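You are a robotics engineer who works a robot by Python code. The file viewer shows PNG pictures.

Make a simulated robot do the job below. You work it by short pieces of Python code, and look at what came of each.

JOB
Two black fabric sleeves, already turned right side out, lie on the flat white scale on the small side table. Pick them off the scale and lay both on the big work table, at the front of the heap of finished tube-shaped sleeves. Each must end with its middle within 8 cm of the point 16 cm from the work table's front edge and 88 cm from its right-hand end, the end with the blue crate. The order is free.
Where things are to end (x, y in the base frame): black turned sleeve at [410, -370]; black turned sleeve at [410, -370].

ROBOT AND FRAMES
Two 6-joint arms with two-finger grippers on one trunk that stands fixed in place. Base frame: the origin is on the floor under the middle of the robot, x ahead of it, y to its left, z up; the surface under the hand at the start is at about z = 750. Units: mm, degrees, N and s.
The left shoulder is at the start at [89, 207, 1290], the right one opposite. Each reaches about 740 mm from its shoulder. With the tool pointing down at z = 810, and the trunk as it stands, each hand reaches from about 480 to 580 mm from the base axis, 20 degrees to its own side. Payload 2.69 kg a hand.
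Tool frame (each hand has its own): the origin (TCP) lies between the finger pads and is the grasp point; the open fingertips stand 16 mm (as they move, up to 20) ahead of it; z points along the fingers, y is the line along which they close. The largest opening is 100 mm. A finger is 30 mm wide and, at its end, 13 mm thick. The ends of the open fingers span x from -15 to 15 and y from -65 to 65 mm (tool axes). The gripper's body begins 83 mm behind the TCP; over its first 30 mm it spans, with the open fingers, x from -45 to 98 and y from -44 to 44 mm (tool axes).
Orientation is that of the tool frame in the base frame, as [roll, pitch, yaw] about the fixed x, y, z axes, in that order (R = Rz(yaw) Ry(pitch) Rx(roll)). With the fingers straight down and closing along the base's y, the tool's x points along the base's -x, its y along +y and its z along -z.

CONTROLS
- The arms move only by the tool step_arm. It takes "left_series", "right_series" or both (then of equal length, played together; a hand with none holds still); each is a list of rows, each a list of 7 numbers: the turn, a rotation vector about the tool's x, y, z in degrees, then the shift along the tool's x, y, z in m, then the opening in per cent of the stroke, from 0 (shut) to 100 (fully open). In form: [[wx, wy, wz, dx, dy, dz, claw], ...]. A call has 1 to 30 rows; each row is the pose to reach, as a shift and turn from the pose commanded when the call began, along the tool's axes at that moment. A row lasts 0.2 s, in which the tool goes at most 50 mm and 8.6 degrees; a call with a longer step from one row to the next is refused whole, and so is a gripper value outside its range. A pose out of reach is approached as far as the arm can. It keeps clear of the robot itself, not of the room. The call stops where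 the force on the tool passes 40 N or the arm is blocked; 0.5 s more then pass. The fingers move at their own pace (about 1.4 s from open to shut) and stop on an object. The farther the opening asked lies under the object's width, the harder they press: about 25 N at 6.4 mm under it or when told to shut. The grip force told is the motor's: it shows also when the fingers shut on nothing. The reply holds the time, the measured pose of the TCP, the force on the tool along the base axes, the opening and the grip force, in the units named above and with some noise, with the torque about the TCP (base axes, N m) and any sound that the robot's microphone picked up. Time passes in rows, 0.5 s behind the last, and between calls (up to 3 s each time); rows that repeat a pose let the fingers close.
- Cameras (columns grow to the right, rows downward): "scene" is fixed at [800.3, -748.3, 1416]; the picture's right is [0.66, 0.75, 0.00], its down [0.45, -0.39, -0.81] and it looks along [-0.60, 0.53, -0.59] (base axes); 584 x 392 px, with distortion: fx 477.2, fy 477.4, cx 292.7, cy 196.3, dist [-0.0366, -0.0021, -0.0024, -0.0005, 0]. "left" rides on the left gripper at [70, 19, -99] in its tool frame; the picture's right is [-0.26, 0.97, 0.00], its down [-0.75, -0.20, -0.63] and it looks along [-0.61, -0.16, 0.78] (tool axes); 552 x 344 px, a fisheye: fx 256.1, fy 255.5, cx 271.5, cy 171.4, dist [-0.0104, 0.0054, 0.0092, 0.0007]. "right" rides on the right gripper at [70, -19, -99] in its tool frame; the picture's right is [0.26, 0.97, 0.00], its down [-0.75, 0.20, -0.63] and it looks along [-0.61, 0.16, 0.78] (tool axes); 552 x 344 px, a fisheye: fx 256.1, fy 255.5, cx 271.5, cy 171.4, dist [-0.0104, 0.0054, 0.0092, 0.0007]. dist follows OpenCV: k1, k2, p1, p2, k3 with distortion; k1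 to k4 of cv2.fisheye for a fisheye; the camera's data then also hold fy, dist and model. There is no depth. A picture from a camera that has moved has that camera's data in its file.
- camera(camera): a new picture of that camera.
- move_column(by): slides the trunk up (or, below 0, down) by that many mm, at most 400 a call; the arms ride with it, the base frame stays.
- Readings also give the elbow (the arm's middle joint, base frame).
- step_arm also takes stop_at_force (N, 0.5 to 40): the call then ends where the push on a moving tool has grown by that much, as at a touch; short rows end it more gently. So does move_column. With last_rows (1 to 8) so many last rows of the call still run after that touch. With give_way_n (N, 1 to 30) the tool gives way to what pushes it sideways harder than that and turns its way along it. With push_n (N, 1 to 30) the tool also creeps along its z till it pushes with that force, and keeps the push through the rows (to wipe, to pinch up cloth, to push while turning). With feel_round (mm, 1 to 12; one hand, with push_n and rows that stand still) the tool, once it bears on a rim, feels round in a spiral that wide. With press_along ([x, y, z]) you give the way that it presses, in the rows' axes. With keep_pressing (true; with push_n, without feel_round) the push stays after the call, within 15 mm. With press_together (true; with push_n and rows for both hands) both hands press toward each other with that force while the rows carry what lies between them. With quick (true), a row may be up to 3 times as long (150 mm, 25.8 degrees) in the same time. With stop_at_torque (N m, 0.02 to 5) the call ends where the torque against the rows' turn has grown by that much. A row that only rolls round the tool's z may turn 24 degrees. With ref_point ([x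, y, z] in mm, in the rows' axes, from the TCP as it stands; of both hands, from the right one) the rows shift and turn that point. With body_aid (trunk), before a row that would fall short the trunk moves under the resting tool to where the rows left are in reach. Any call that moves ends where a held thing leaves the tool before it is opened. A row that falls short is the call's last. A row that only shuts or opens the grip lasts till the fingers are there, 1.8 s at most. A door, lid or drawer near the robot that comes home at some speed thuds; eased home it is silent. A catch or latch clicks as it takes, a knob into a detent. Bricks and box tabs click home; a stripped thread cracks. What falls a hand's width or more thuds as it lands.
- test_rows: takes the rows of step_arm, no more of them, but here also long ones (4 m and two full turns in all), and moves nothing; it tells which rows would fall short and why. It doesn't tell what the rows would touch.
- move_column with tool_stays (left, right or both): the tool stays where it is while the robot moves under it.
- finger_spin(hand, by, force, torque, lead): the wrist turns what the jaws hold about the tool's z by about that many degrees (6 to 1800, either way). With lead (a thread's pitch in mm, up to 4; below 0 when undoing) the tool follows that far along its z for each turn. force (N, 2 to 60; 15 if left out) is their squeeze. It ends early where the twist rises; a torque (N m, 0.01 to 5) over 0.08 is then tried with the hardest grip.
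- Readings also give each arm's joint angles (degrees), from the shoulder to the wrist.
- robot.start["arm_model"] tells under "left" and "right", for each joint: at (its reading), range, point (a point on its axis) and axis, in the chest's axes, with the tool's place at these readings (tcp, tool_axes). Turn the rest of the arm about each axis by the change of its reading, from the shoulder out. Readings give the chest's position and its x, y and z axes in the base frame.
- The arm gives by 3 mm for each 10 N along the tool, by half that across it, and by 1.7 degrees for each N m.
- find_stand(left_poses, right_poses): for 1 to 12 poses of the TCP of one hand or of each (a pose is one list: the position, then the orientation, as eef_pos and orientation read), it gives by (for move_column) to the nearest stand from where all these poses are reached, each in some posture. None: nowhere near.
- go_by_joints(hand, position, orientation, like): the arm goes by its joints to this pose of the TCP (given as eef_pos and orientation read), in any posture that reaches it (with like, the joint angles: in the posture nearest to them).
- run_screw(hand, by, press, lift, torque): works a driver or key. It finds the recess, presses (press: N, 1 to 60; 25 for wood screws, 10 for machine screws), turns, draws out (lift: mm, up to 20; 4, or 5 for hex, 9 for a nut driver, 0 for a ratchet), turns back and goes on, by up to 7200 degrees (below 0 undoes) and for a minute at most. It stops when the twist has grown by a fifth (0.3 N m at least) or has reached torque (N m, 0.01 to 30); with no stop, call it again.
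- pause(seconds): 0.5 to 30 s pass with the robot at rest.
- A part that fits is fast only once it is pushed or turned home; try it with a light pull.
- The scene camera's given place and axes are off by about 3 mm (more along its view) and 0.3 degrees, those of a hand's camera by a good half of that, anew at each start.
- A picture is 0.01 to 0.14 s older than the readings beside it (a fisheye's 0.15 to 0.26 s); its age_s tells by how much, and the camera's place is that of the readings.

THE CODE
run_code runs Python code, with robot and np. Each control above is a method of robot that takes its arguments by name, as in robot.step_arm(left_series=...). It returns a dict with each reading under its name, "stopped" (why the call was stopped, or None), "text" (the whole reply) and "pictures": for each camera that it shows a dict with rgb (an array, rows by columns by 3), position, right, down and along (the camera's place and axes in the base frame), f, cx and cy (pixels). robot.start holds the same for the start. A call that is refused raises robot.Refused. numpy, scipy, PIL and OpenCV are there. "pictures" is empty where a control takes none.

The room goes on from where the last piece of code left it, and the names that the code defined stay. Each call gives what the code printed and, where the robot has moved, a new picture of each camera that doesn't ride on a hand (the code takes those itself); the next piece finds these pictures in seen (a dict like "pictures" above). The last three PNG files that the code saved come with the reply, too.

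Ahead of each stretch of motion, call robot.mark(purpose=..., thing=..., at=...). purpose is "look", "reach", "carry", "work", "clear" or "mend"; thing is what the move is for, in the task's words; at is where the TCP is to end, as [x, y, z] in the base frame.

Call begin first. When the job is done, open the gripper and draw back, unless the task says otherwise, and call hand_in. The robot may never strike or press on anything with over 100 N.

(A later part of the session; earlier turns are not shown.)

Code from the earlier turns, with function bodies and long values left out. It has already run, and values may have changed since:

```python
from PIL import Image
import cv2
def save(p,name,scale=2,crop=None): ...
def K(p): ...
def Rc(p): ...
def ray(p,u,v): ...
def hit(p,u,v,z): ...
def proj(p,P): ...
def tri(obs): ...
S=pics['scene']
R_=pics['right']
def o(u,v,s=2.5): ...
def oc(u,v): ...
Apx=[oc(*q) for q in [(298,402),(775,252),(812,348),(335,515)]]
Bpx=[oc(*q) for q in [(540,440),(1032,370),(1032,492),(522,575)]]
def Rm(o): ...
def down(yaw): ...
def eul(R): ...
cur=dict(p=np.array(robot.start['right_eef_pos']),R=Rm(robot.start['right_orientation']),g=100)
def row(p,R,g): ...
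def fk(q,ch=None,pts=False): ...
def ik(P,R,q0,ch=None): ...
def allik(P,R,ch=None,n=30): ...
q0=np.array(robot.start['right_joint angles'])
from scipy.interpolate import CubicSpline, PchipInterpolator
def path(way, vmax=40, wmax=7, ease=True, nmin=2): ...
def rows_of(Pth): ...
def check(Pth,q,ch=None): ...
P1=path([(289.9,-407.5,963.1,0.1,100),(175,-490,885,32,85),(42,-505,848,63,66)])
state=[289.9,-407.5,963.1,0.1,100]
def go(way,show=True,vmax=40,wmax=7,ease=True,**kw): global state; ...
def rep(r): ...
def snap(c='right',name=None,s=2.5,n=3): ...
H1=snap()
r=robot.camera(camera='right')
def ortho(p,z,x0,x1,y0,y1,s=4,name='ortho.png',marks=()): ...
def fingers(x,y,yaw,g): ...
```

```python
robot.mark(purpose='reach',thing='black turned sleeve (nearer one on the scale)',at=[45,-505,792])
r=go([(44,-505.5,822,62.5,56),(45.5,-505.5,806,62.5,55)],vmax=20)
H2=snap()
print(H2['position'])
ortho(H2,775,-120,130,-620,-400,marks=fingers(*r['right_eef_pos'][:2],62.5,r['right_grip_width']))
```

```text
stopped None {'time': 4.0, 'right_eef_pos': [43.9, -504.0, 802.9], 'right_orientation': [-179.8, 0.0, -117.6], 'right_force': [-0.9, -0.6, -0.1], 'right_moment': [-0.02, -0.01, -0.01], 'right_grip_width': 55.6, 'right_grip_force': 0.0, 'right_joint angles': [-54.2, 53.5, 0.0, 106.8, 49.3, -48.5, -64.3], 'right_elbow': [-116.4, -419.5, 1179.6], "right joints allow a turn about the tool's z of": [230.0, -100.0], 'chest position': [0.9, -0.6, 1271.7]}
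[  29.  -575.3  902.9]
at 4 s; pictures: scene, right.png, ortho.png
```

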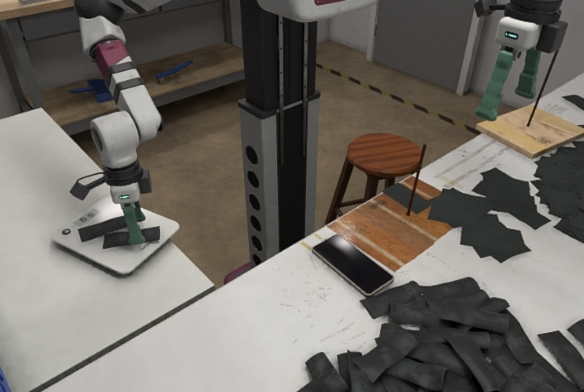

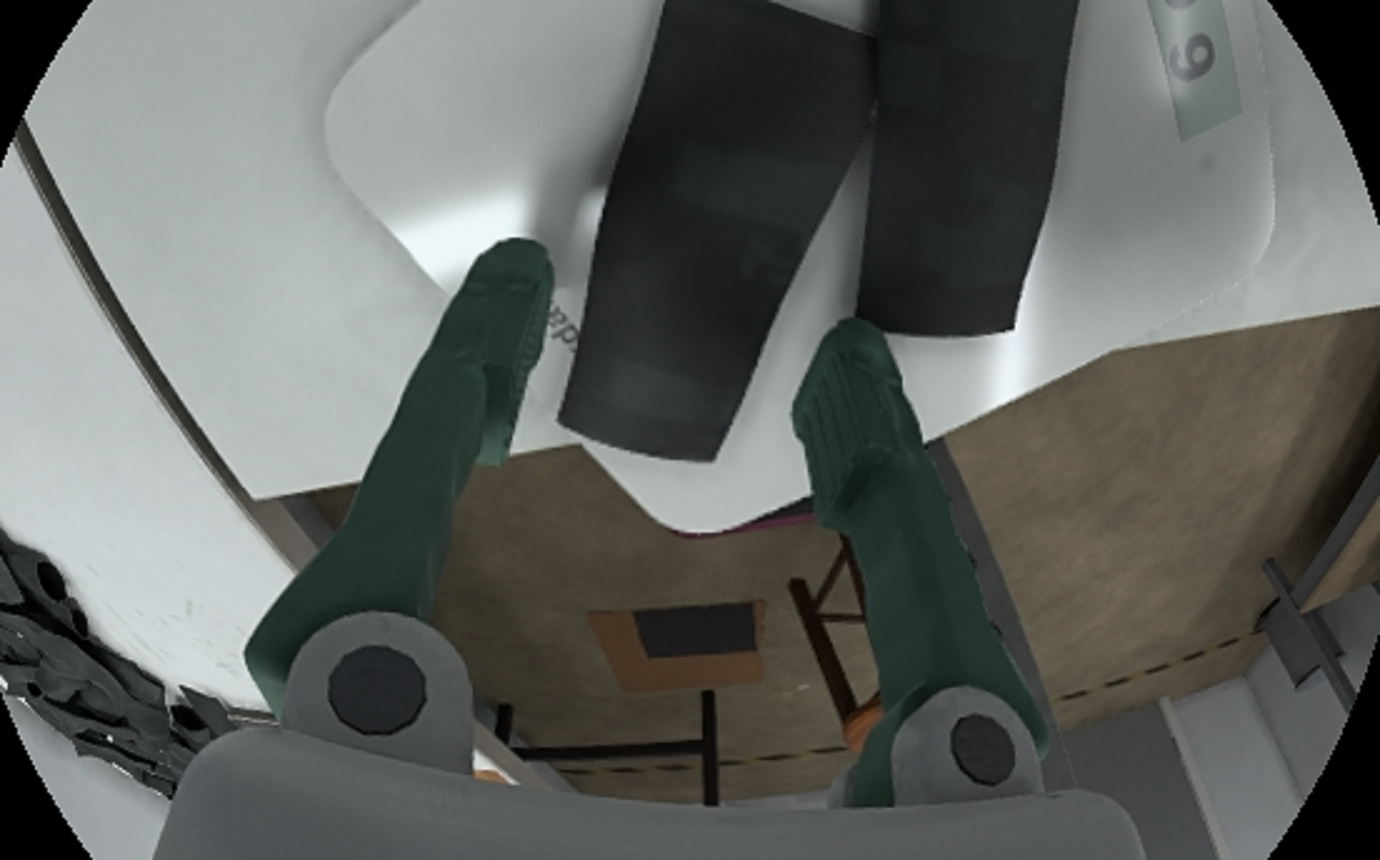

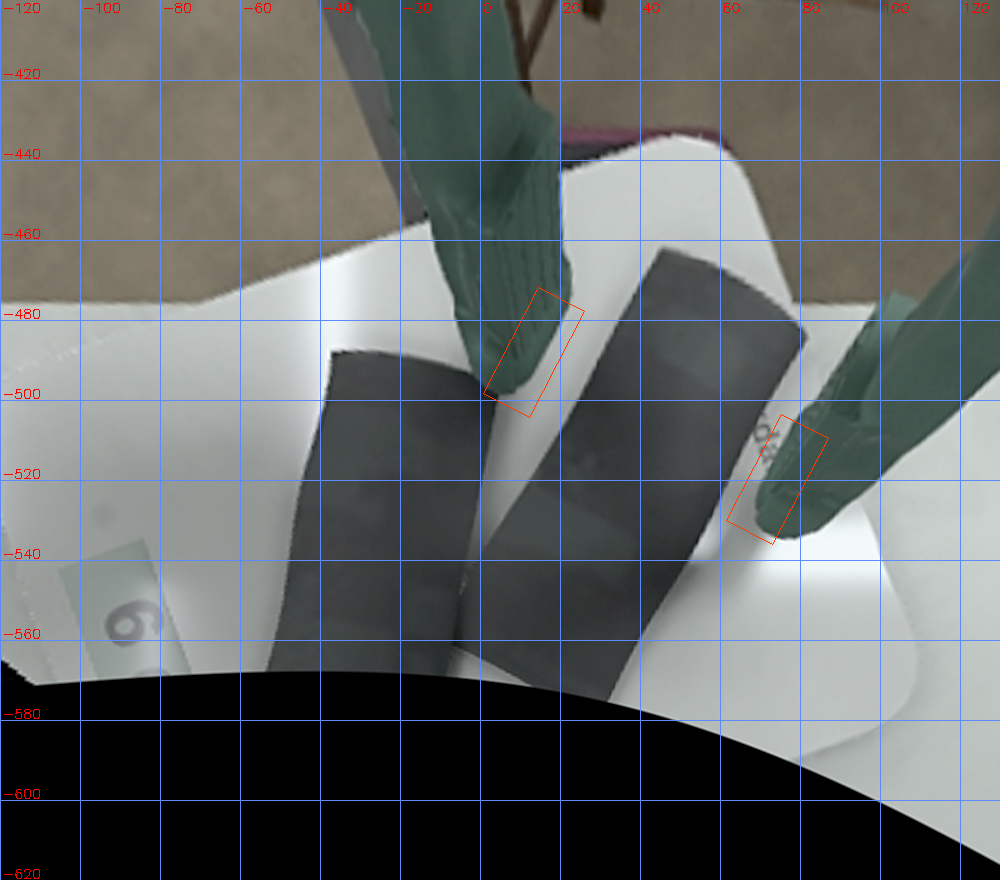

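```python
for n,a,b in (('Bfl',(677,389),(714,462)),('Bfr',(543,353),(557,423)),('Afl',(934,274),(1014,329)),('lcd',(1082,111),(1181,141)),('lcd2',(1140,85),(1242,113))):
    print(n,tri([(H1,*o(*a)),(H2,*o(*b))]))
r=go([(46.5,-505.5,784,62.5,55)],vmax=2,ease=False,stop_at_force=2.5)
print(r['text'].split('time')[0])
H3=snap();print(H3['position'])
```

```text
Bfl (array([  43.7, -464.8,  778.3]), [array([-1.1,  0.5]), array([ 1.3, -0.6])])
Bfr (array([  77.7, -489.6,  783.4]), [array([-1. ,  0.2]), array([ 1.1, -0.2])])
Afl (array([ -40.6, -484.7,  769.6]), [array([-0.5,  0.7]), array([ 0.5, -0.8])])
lcd (array([ -96.5, -530.8,  761.6]), [array([-0.1,  0.4]), array([ 0.1, -0.4])])
lcd2 (array([-118.2, -539.4,  763.1]), [array([-0.1,  0.5]), array([ 0.1, -0.5])])
stopped stopped in row 11 (right hand): the force on the tool changed by as much as was asked; the commanded pose now lies on the row's line, as far along as the tool got {'time': 6.7, 'right_eef_pos': [46.1, -504.0, 788.0], 'right_orientation': [-179.9, 0.0, -117.6], 'right_force': [0.3, -0.3, 0.1], 'right_moment': [0.02, 0.01, 0.0], 'right_grip_width': 55.6, 'right_grip_force': 0.0, 'right_joint angles': [-51.0, 50.1, 0.0, 103.1, 48.6, -49.8, -67.6], 'right_elbow': [-114.8, -410.0, 1156.9], "right joints allow a turn about the tool's z of": [240.0, -100.0], 'chest position': [0.9, -0.9, 1271.6]}

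[  28.1 -574.6  887.5]
at 7 s; pictures: scene, right.png
```

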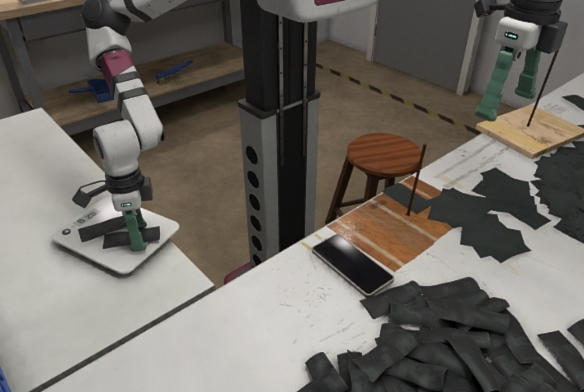

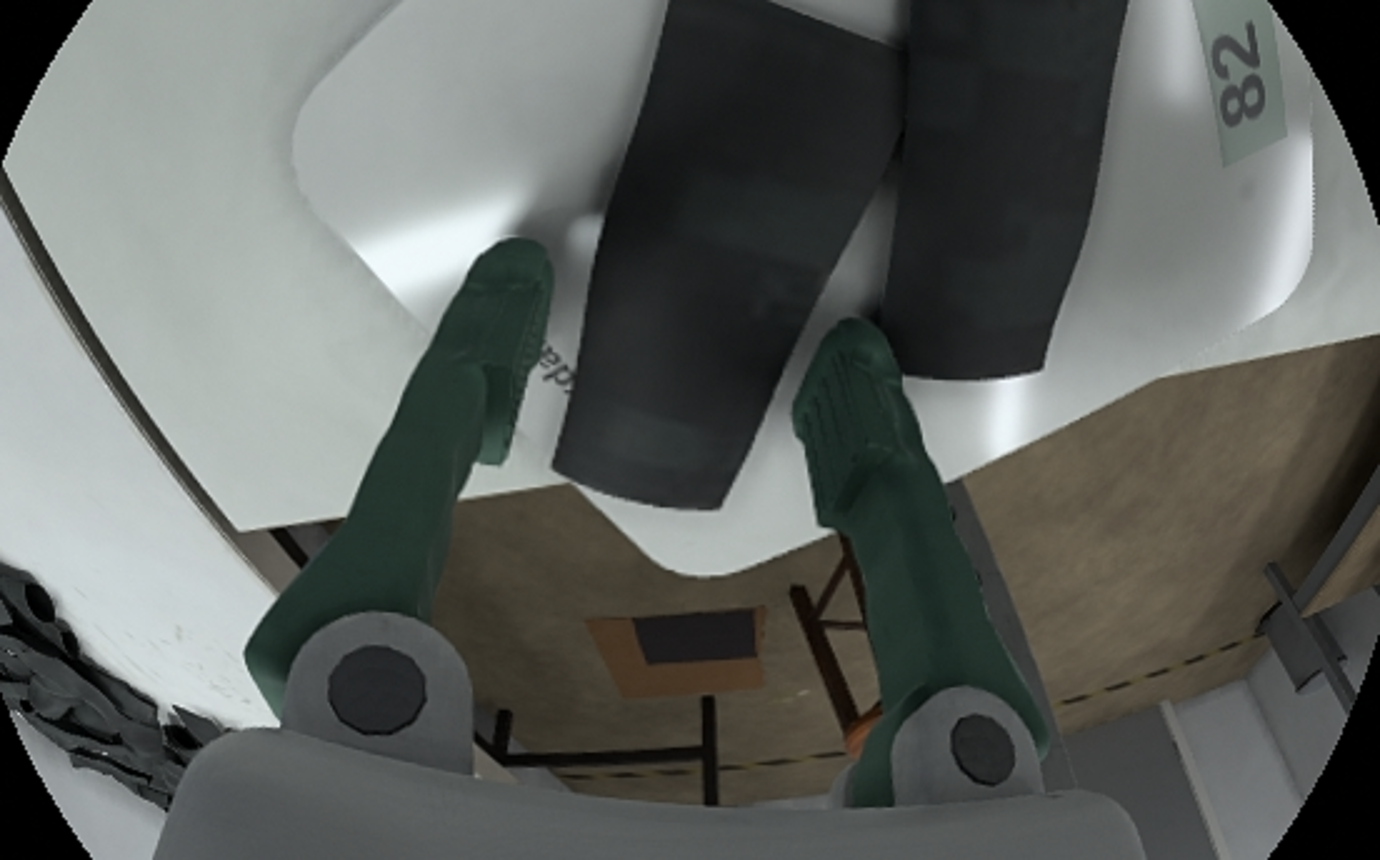

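```python
state[:3]=[46.3,-505.5,789];cur['p']=np.array(state[:3])
r=robot.step_arm(right_series=[[0,0,0,0,0,-.001,45],[0,0,0,0,0,-.001,0]])
state[2]+=1;state[4]=0;cur['p']=np.array(state[:3])
rep(r)
H4=snap();print(H4['position'])
S4=snap('scene','crop.png');save(S4,'crop.png',8,(45,170,190,285))
```

```text
stopped None {'time': 8.0, 'right_eef_pos': [44.8, -502.8, 790.5], 'right_orientation': [180.0, -0.1, -117.6], 'right_force': [-3.2, 1.4, 2.2], 'right_moment': [-0.05, 0.02, 0.06], 'right_grip_width': 2.1, 'right_grip_force': 23.9, 'right_joint angles': [-51.4, 50.4, 0.0, 103.5, 48.7, -49.7, -67.3], 'right_elbow': [-117.4, -411.9, 1159.9], "right joints allow a turn about the tool's z of": [240.0, -100.0], 'chest position': [-0.4, 1.6, 1272.3]}
[  30.1 -575.7  889.8]
at 10 s; pictures: scene, right.png, crop.png
```

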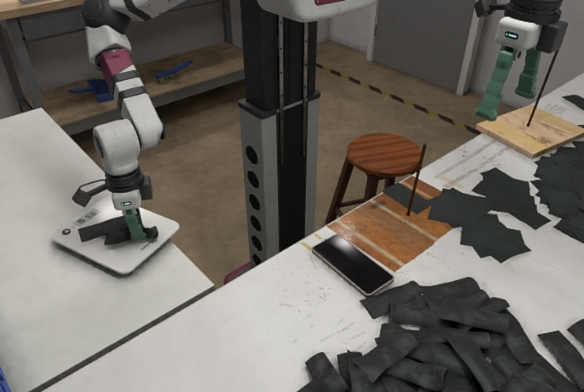

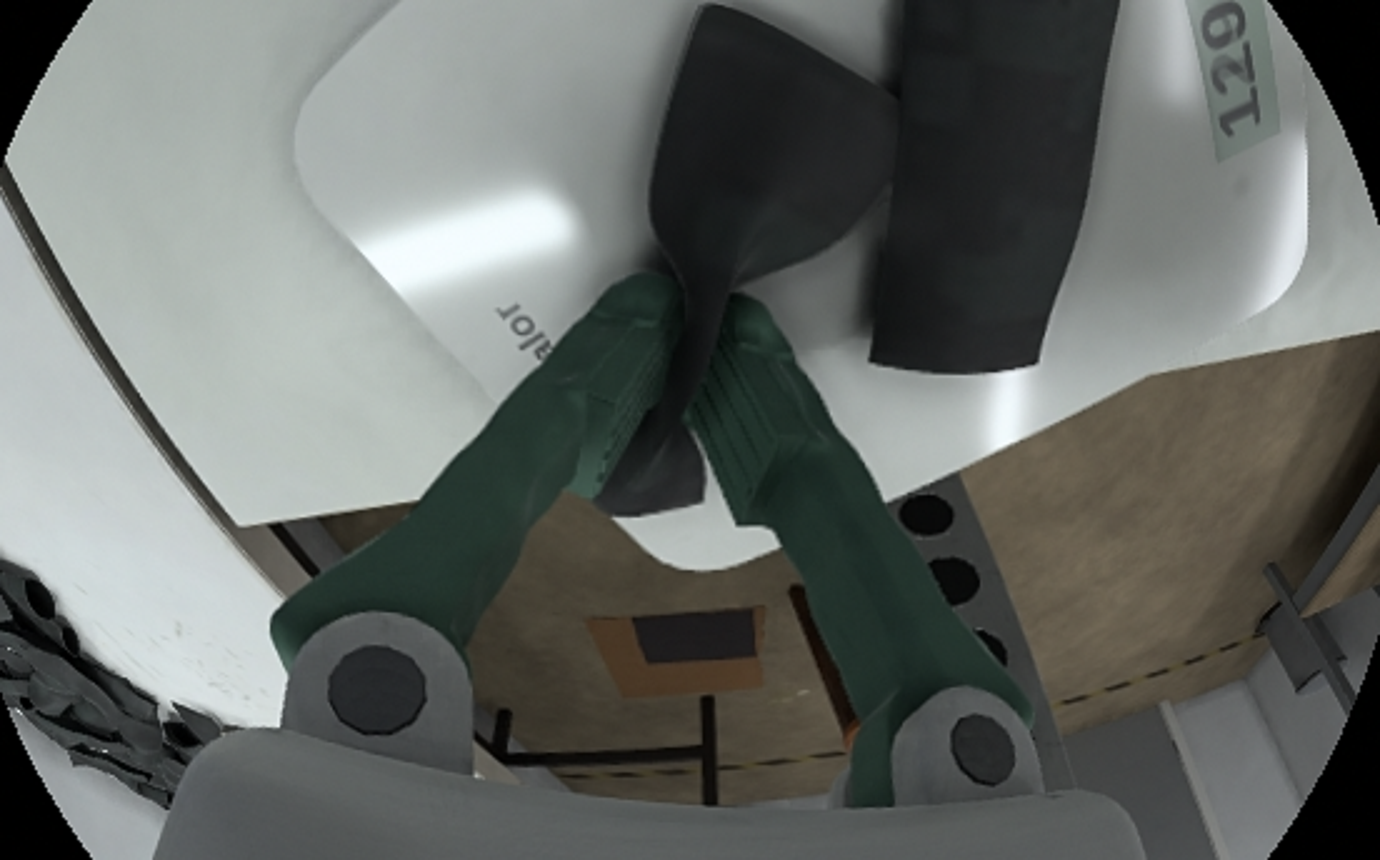

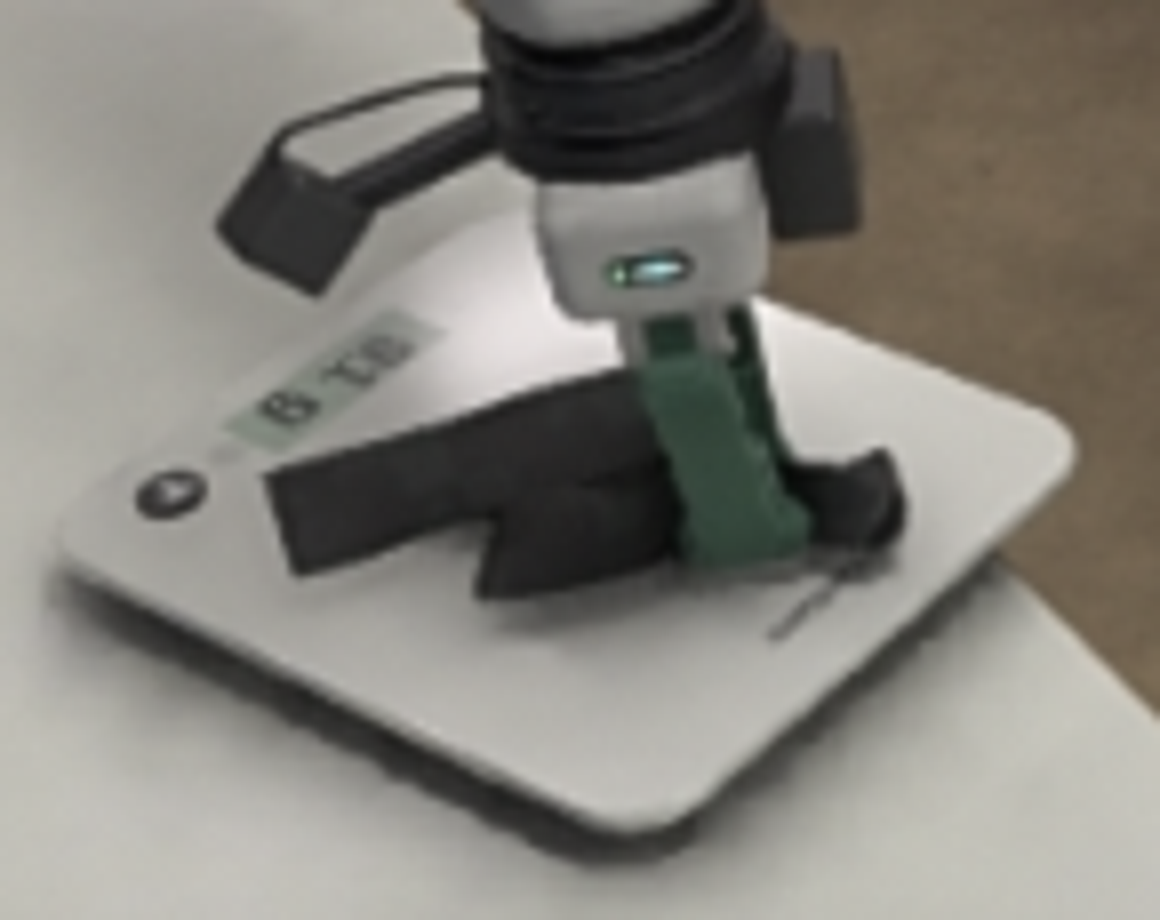

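```python
robot.mark(purpose='carry',thing='black turned sleeve (first)',at=[439,-354,771])
r=go([(48,-505,815,62.5,0),(75,-497,842,64,0)],vmax=25)
H5=snap()
S5=snap('scene','crop.png');save(S5,'crop.png',8,(45,170,190,285))
```

```text
stopped None {'time': 11.1, 'right_eef_pos': [73.7, -496.3, 840.6], 'right_orientation': [-180.0, -0.3, -116.2], 'right_force': [0.0, -0.8, 0.4], 'right_moment': [-0.01, 0.0, 0.0], 'right_grip_width': 2.1, 'right_grip_force': 24.5, 'right_joint angles': [-57.4, 62.6, 0.0, 115.7, 49.5, -48.8, -54.4], 'right_elbow': [-101.7, -442.9, 1215.1], "right joints allow a turn about the tool's z of": [220.0, -110.0], 'chest position': [-0.1, -1.2, 1271.9]}
at 11 s; pictures: scene, right.png, crop.png
```

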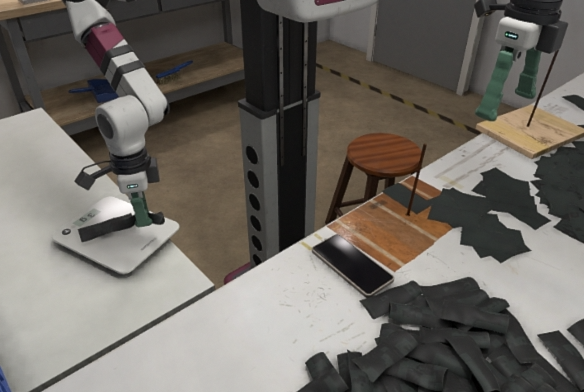

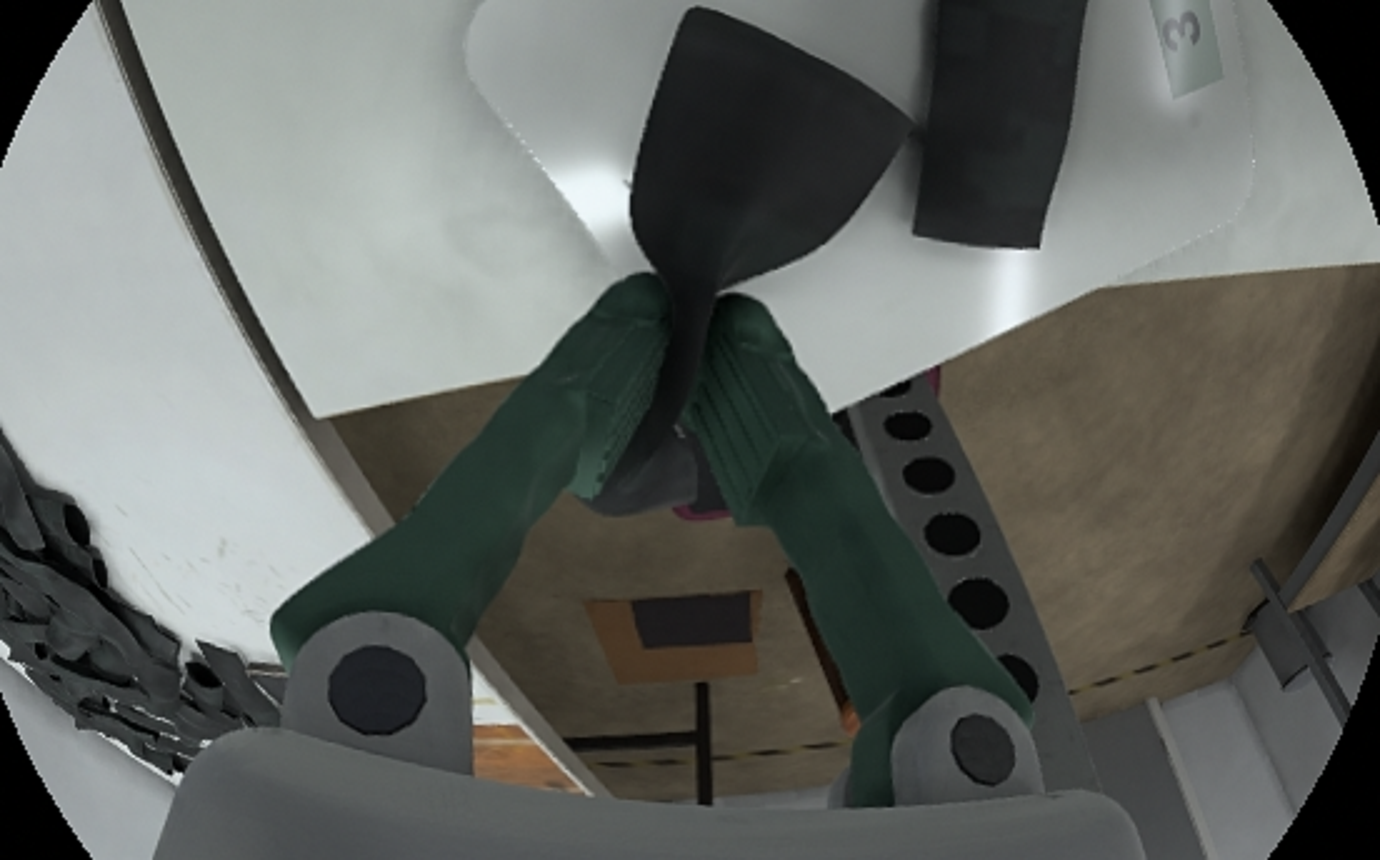

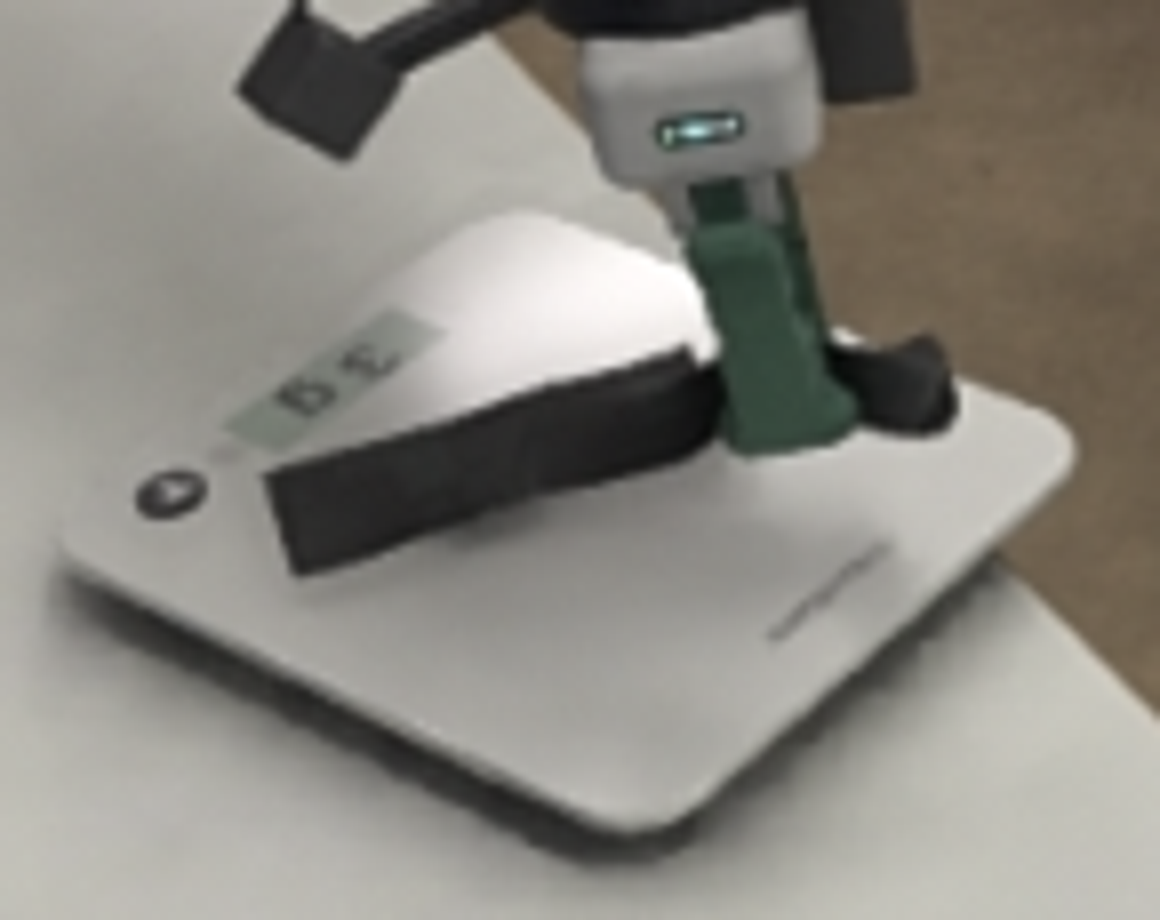

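```python
way=[(250,-430,850,72,0),(405,-367,828,79,0),(437,-354,784,80,0)]
t=robot.test_rows(right_series=rows_of(path([state]+way)))['text'];print(t)
if 'every row' in t:
    r=go(way)
    H6=snap()
    ortho(H6,752,300,560,-480,-240,marks=fingers(*r['right_eef_pos'][:2],80,55))
```

```text
every row is in reach
stopped None {'time': 14.0, 'right_eef_pos': [437.7, -352.9, 782.2], 'right_orientation': [179.9, -0.1, -100.0], 'right_force': [-0.9, 0.9, -0.3], 'right_moment': [-0.04, -0.02, -0.01], 'right_grip_width': 2.1, 'right_grip_force': 24.6, 'right_joint angles': [20.6, 16.6, 0.0, 66.9, 16.4, -87.5, -80.4], 'right_elbow': [203.8, -285.3, 1027.0], "right joints allow a turn about the tool's z of": [250.0, -90.0], 'chest position': [-0.1, -1.2, 1271.9]}
at 15 s; pictures: scene, right.png, ortho.png
```

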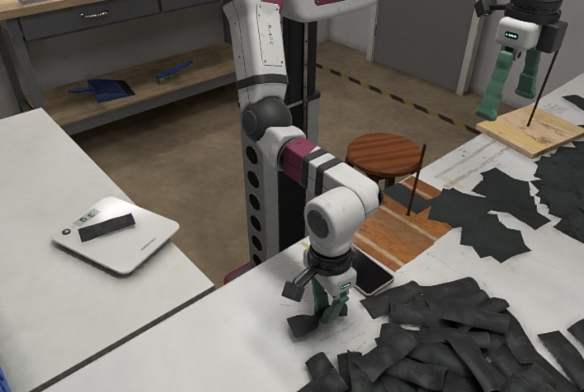

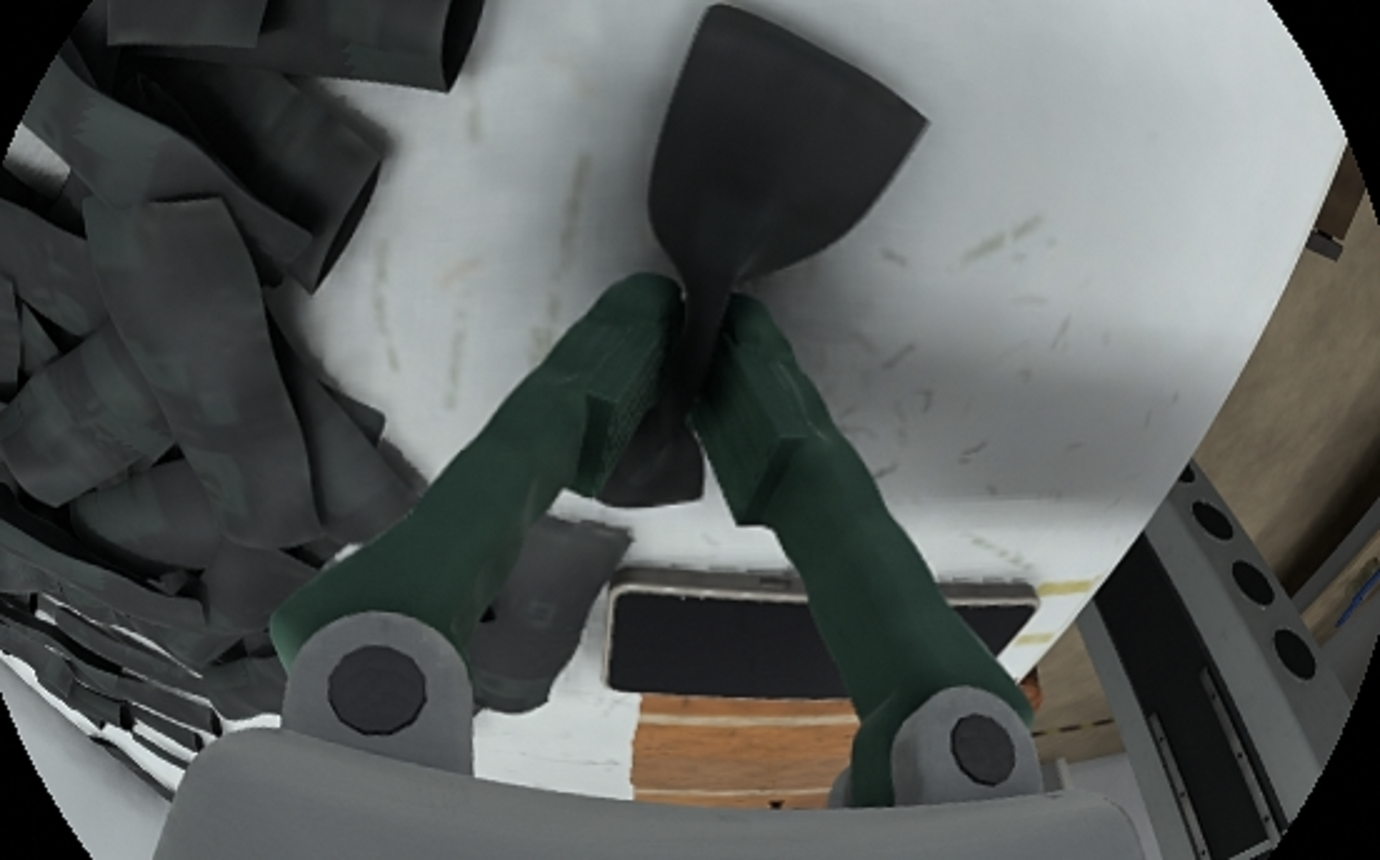

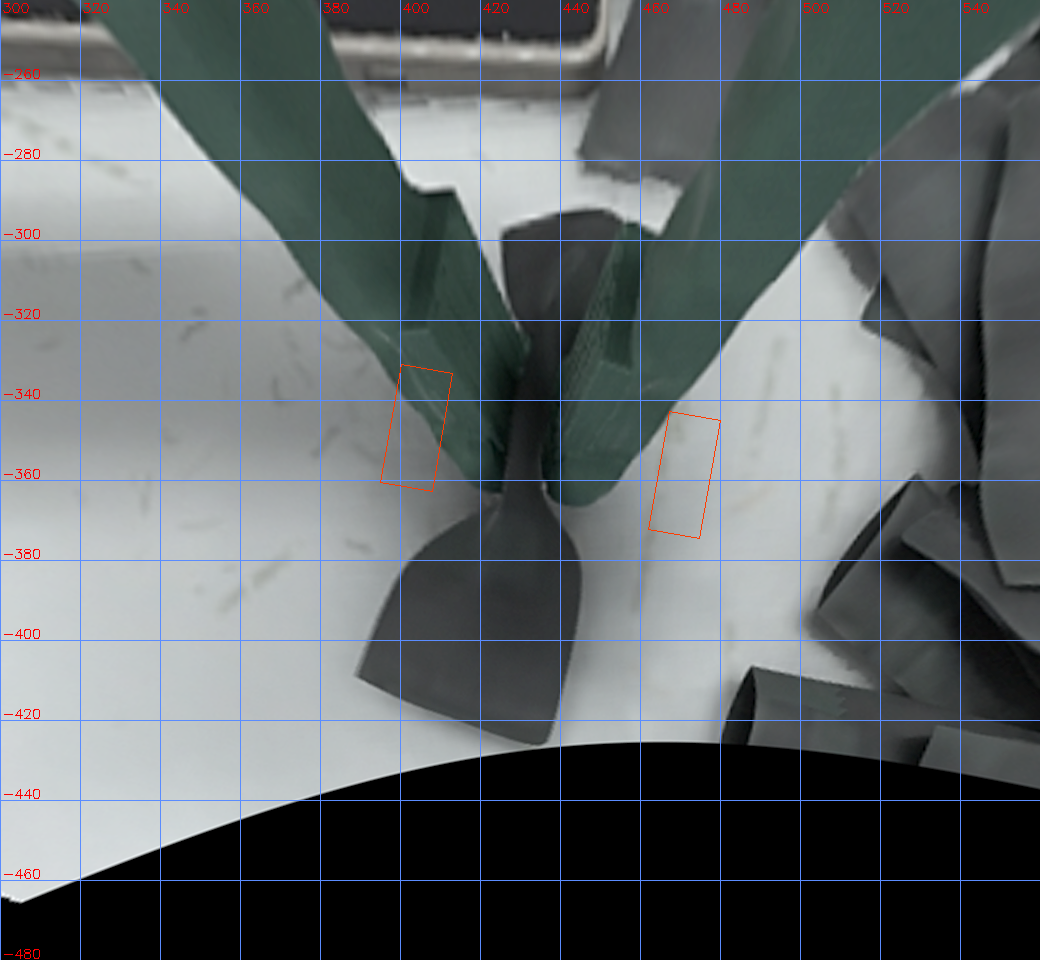

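```python
r=go([(441,-354,771,80,0)],vmax=3,ease=False,stop_at_force=3)
robot.mark(purpose='clear',thing='black turned sleeve (first)',at=[441,-354,772])
r=robot.step_arm(right_series=[[0,0,0,0,0,0,56]]);state[4]=56;rep(r)
H7=snap()
# second sleeve, from the pictures already taken
for p,pts in((H1,[(934,274),(790,268)]),(H3,[(1042,371)]),(H4,[(1038,362),(869,360)]),(H5,[(1039,248),(912,234)])):
    print([hit(p,*o(*q),775) for q in pts])
ortho(H5,775,-120,130,-620,-400,marks=fingers(-28,-546,80,60))
```

```text
stopped stopped in row 5 (right hand): the force on the tool changed by as much as was asked; the commanded pose now lies on the row's line, as far along as the tool got {'time': 16.5, 'right_eef_pos': [440.3, -355.0, 771.9], 'right_orientation': [-179.9, -0.2, -100.2], 'right_force': [0.3, -0.5, 1.2], 'right_moment': [0.01, -0.01, 0.02], 'right_grip_width': 2.1, 'right_grip_force': 24.8, 'right_joint angles': [21.9, 16.4, 0.0, 62.3, 16.3, -84.3, -81.1], 'right_elbow': [211.5, -283.9, 1027.5], "right joints allow a turn about the tool's z of": [250.0, -90.0], 'chest position': [-0.1, -1.1, 1271.9]}
stopped None {'time': 17.9, 'right_eef_pos': [438.8, -354.3, 771.5], 'right_orientation': [-179.9, -0.2, -100.2], 'right_force': [-0.5, 0.4, 0.2], 'right_mean force': [0.06, -0.1, 0.05], 'right_moment': [0.03, -0.03, -0.01], 'right_grip_width': 55.3, 'right_grip_force': 0.0, 'right_joint angles': [21.8, 16.3, 0.0, 62.4, 16.2, -84.3, -81.1], 'right_elbow': [207.6, -284.5, 1026.1], "right joints allow a turn about the tool's z of": [250.0, -90.0], 'chest position': [-0.1, -1.1, 1271.9]}
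[array([ -39.1, -488.1,  775. ]), array([   3.4, -497. ,  775. ])]
[array([ -39.1, -484.5,  775. ])]
[array([ -37.1, -486.7,  775. ]), array([   5.6, -495.2,  775. ])]
[array([ -35. , -483.9,  775. ]), array([   7.5, -492.7,  775. ])]
at 18 s; pictures: scene, right.png, ortho.png
```

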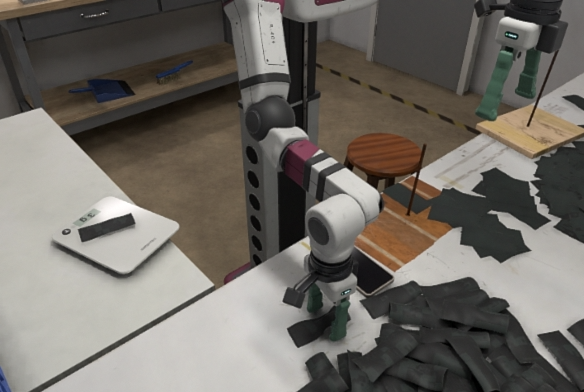

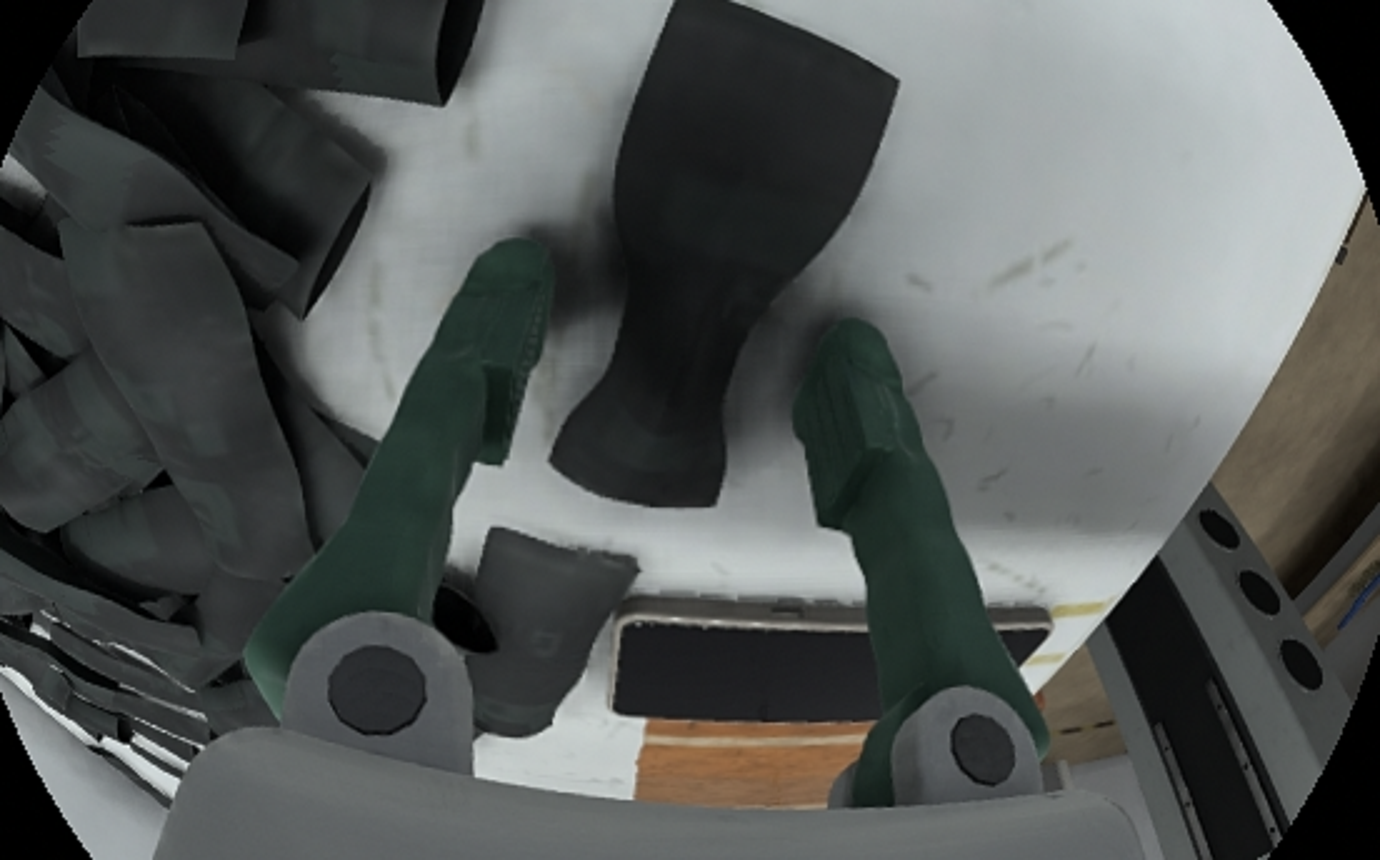

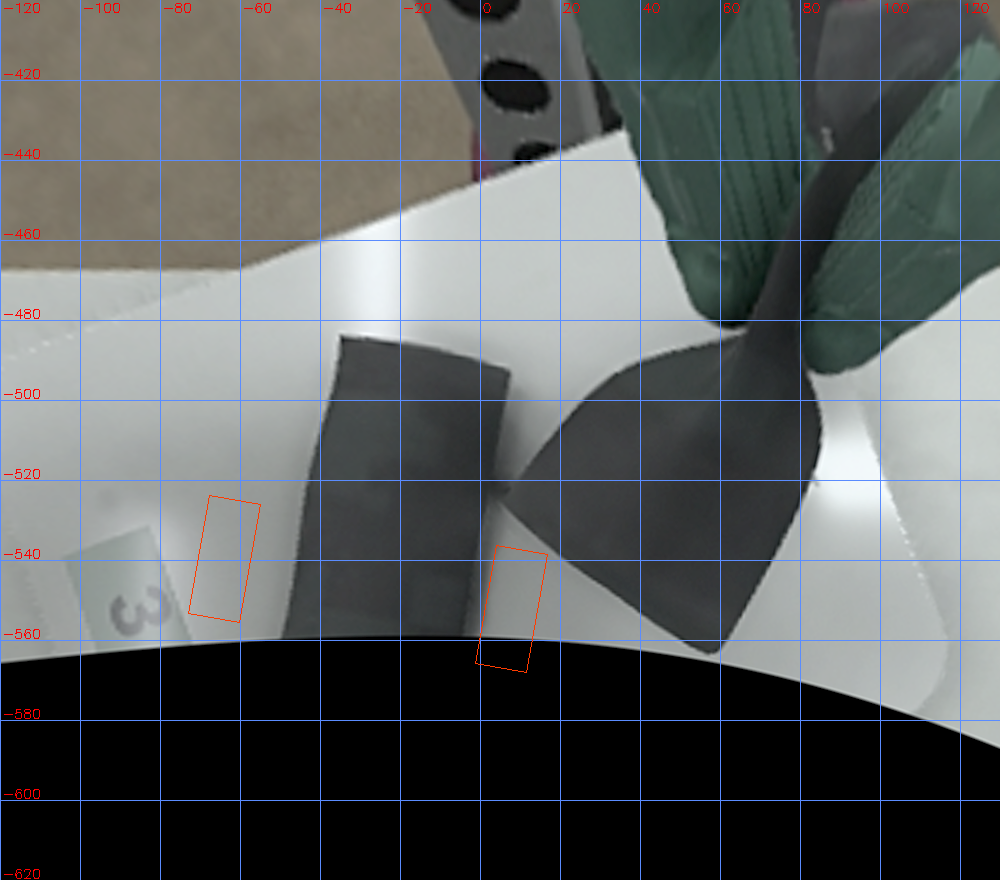

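```python
way=[(438,-356,802,80,58),(390,-376,832,80,60),(200,-455,840,80,62),(10,-531,828,80,62),(-25,-544,806,80,62)]
t=robot.test_rows(right_series=rows_of(path([state]+way)))['text'];print(t);print(path([state]+way))
if 'every row' in t:
    robot.mark(purpose='reach',thing='black turned sleeve (second, on the scale)',at=[-25,-544,790])
    r=go(way)
    H8=snap();print(H8['position'])
    ortho(H8,775,-140,110,-640,-420,marks=fingers(*r['right_eef_pos'][:2],80,r['right_grip_width']))
```

```text
every row is in reach
[[ 439.9 -355.2  784.9   80.    56.9]
 [ 434.1 -357.6  809.7   80.    58.5]
 [ 403.1 -370.5  828.9   80.    59.7]
 [ 367.4 -385.4  834.1   80.    60.4]
 [ 331.4 -400.5  836.5   80.    61. ]
 [ 295.3 -415.6  838.3   80.    61.4]
 [ 259.2 -430.6  839.4   80.    61.8]
 [ 223.1 -445.6  839.9   80.    62. ]
 [ 186.9 -460.4  840.    80.    62. ]
 [ 150.6 -475.1  839.3   80.    62. ]
 [ 114.4 -489.8  837.9   80.    62. ]
 [  78.2 -504.3  835.5   80.    62. ]
 [  41.9 -518.7  832.1   80.    62. ]
 [   5.8 -532.6  827.    80.    62. ]
 [ -15.2 -540.4  813.8   80.    62. ]
 [ -25.  -544.   806.    80.    62. ]]
stopped None {'time': 21.5, 'right_eef_pos': [-25.9, -540.1, 805.7], 'right_orientation': [-180.0, 0.0, -100.2], 'right_force': [-0.5, 0.7, -1.3], 'right_moment': [0.02, 0.02, 0.02], 'right_grip_width': 60.6, 'right_grip_force': 0.0, 'right_joint angles': [-60.6, 57.1, 0.0, 96.5, 63.6, -36.1, -97.0], 'right_elbow': [-123.3, -424.6, 1209.3], "right joints allow a turn about the tool's z of": [270.0, -70.0], 'chest position': [-0.1, -1.4, 1271.9]}
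[ -20.4 -613.3  906.2]
at 22 s; pictures: scene, right.png, ortho.png
```

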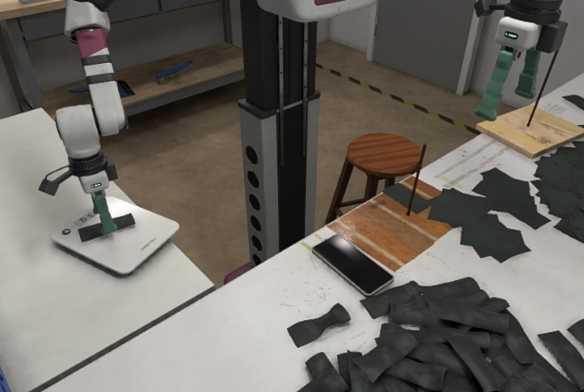

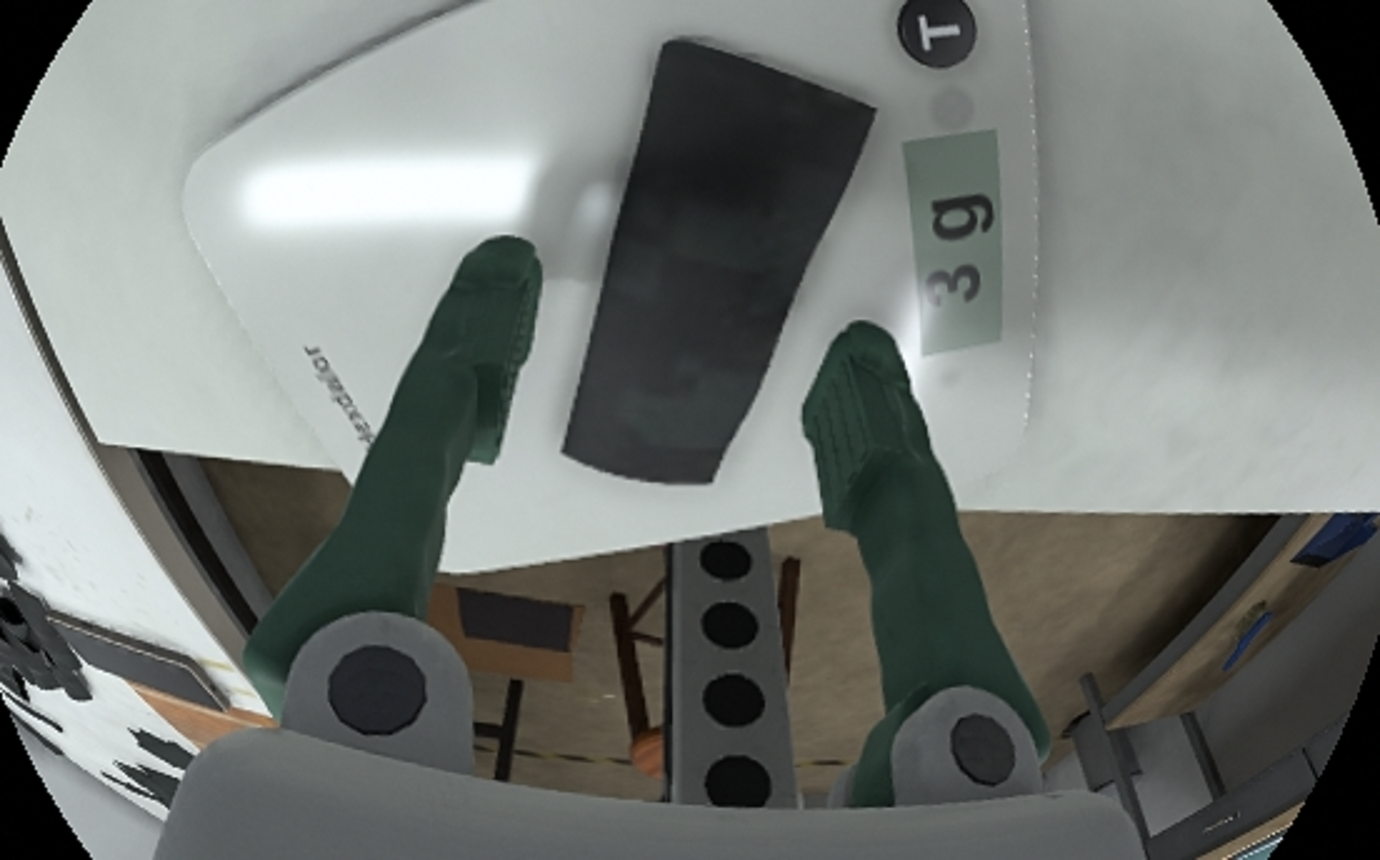

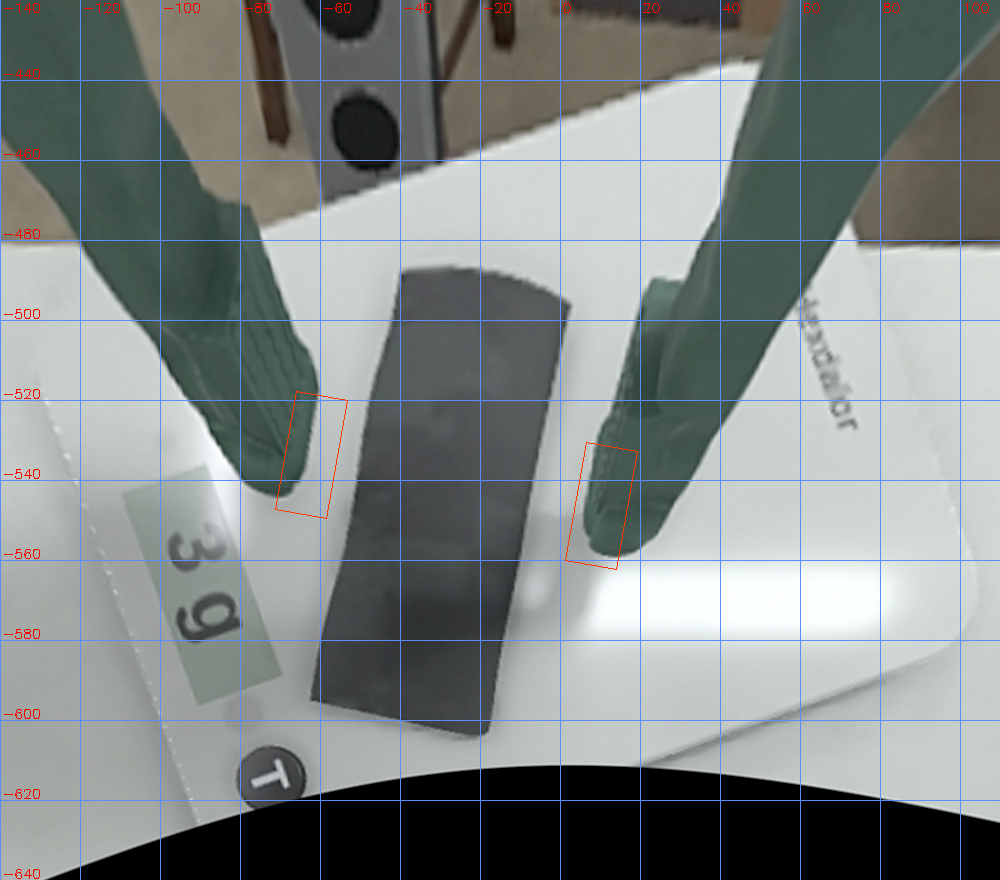

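```python
r=go([(-28,-547,789,80,62)],vmax=3,ease=False,stop_at_force=3)
r=robot.step_arm(right_series=[[0,0,0,0,0,-.001,0]])
state[2]+=1;state[4]=0;cur['p']=np.array(state[:3]);rep(r)
H9=snap()
S9=snap('scene','crop.png');ortho(S9,755,300,560,-480,-240,name='crop.png')
```

```text
stopped None {'time': 23.2, 'right_eef_pos': [-28.9, -543.5, 789.3], 'right_orientation': [179.9, -0.1, -100.2], 'right_force': [0.0, 0.1, 0.8], 'right_moment': [-0.02, -0.02, 0.02], 'right_grip_width': 60.6, 'right_grip_force': 0.1, 'right_joint angles': [-56.9, 54.0, 0.0, 91.8, 64.1, -37.8, -101.3], 'right_elbow': [-124.4, -418.3, 1191.7], "right joints allow a turn about the tool's z of": [270.0, -70.0], 'chest position': [-0.3, -1.2, 1271.9]}
stopped None {'time': 24.4, 'right_eef_pos': [-29.8, -543.9, 790.0], 'right_orientation': [179.9, -0.1, -100.2], 'right_force': [-0.2, 0.0, 0.7], 'right_moment': [0.01, 0.02, 0.0], 'right_grip_width': 0.0, 'right_grip_force': 8.6, 'right_joint angles': [-57.0, 54.1, 0.0, 92.0, 64.1, -37.7, -101.2], 'right_elbow': [-125.6, -417.8, 1189.6], "right joints allow a turn about the tool's z of": [270.0, -70.0], 'chest position': [-0.2, -1.1, 1271.9]}
at 25 s; pictures: scene, right.png, crop.png
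```

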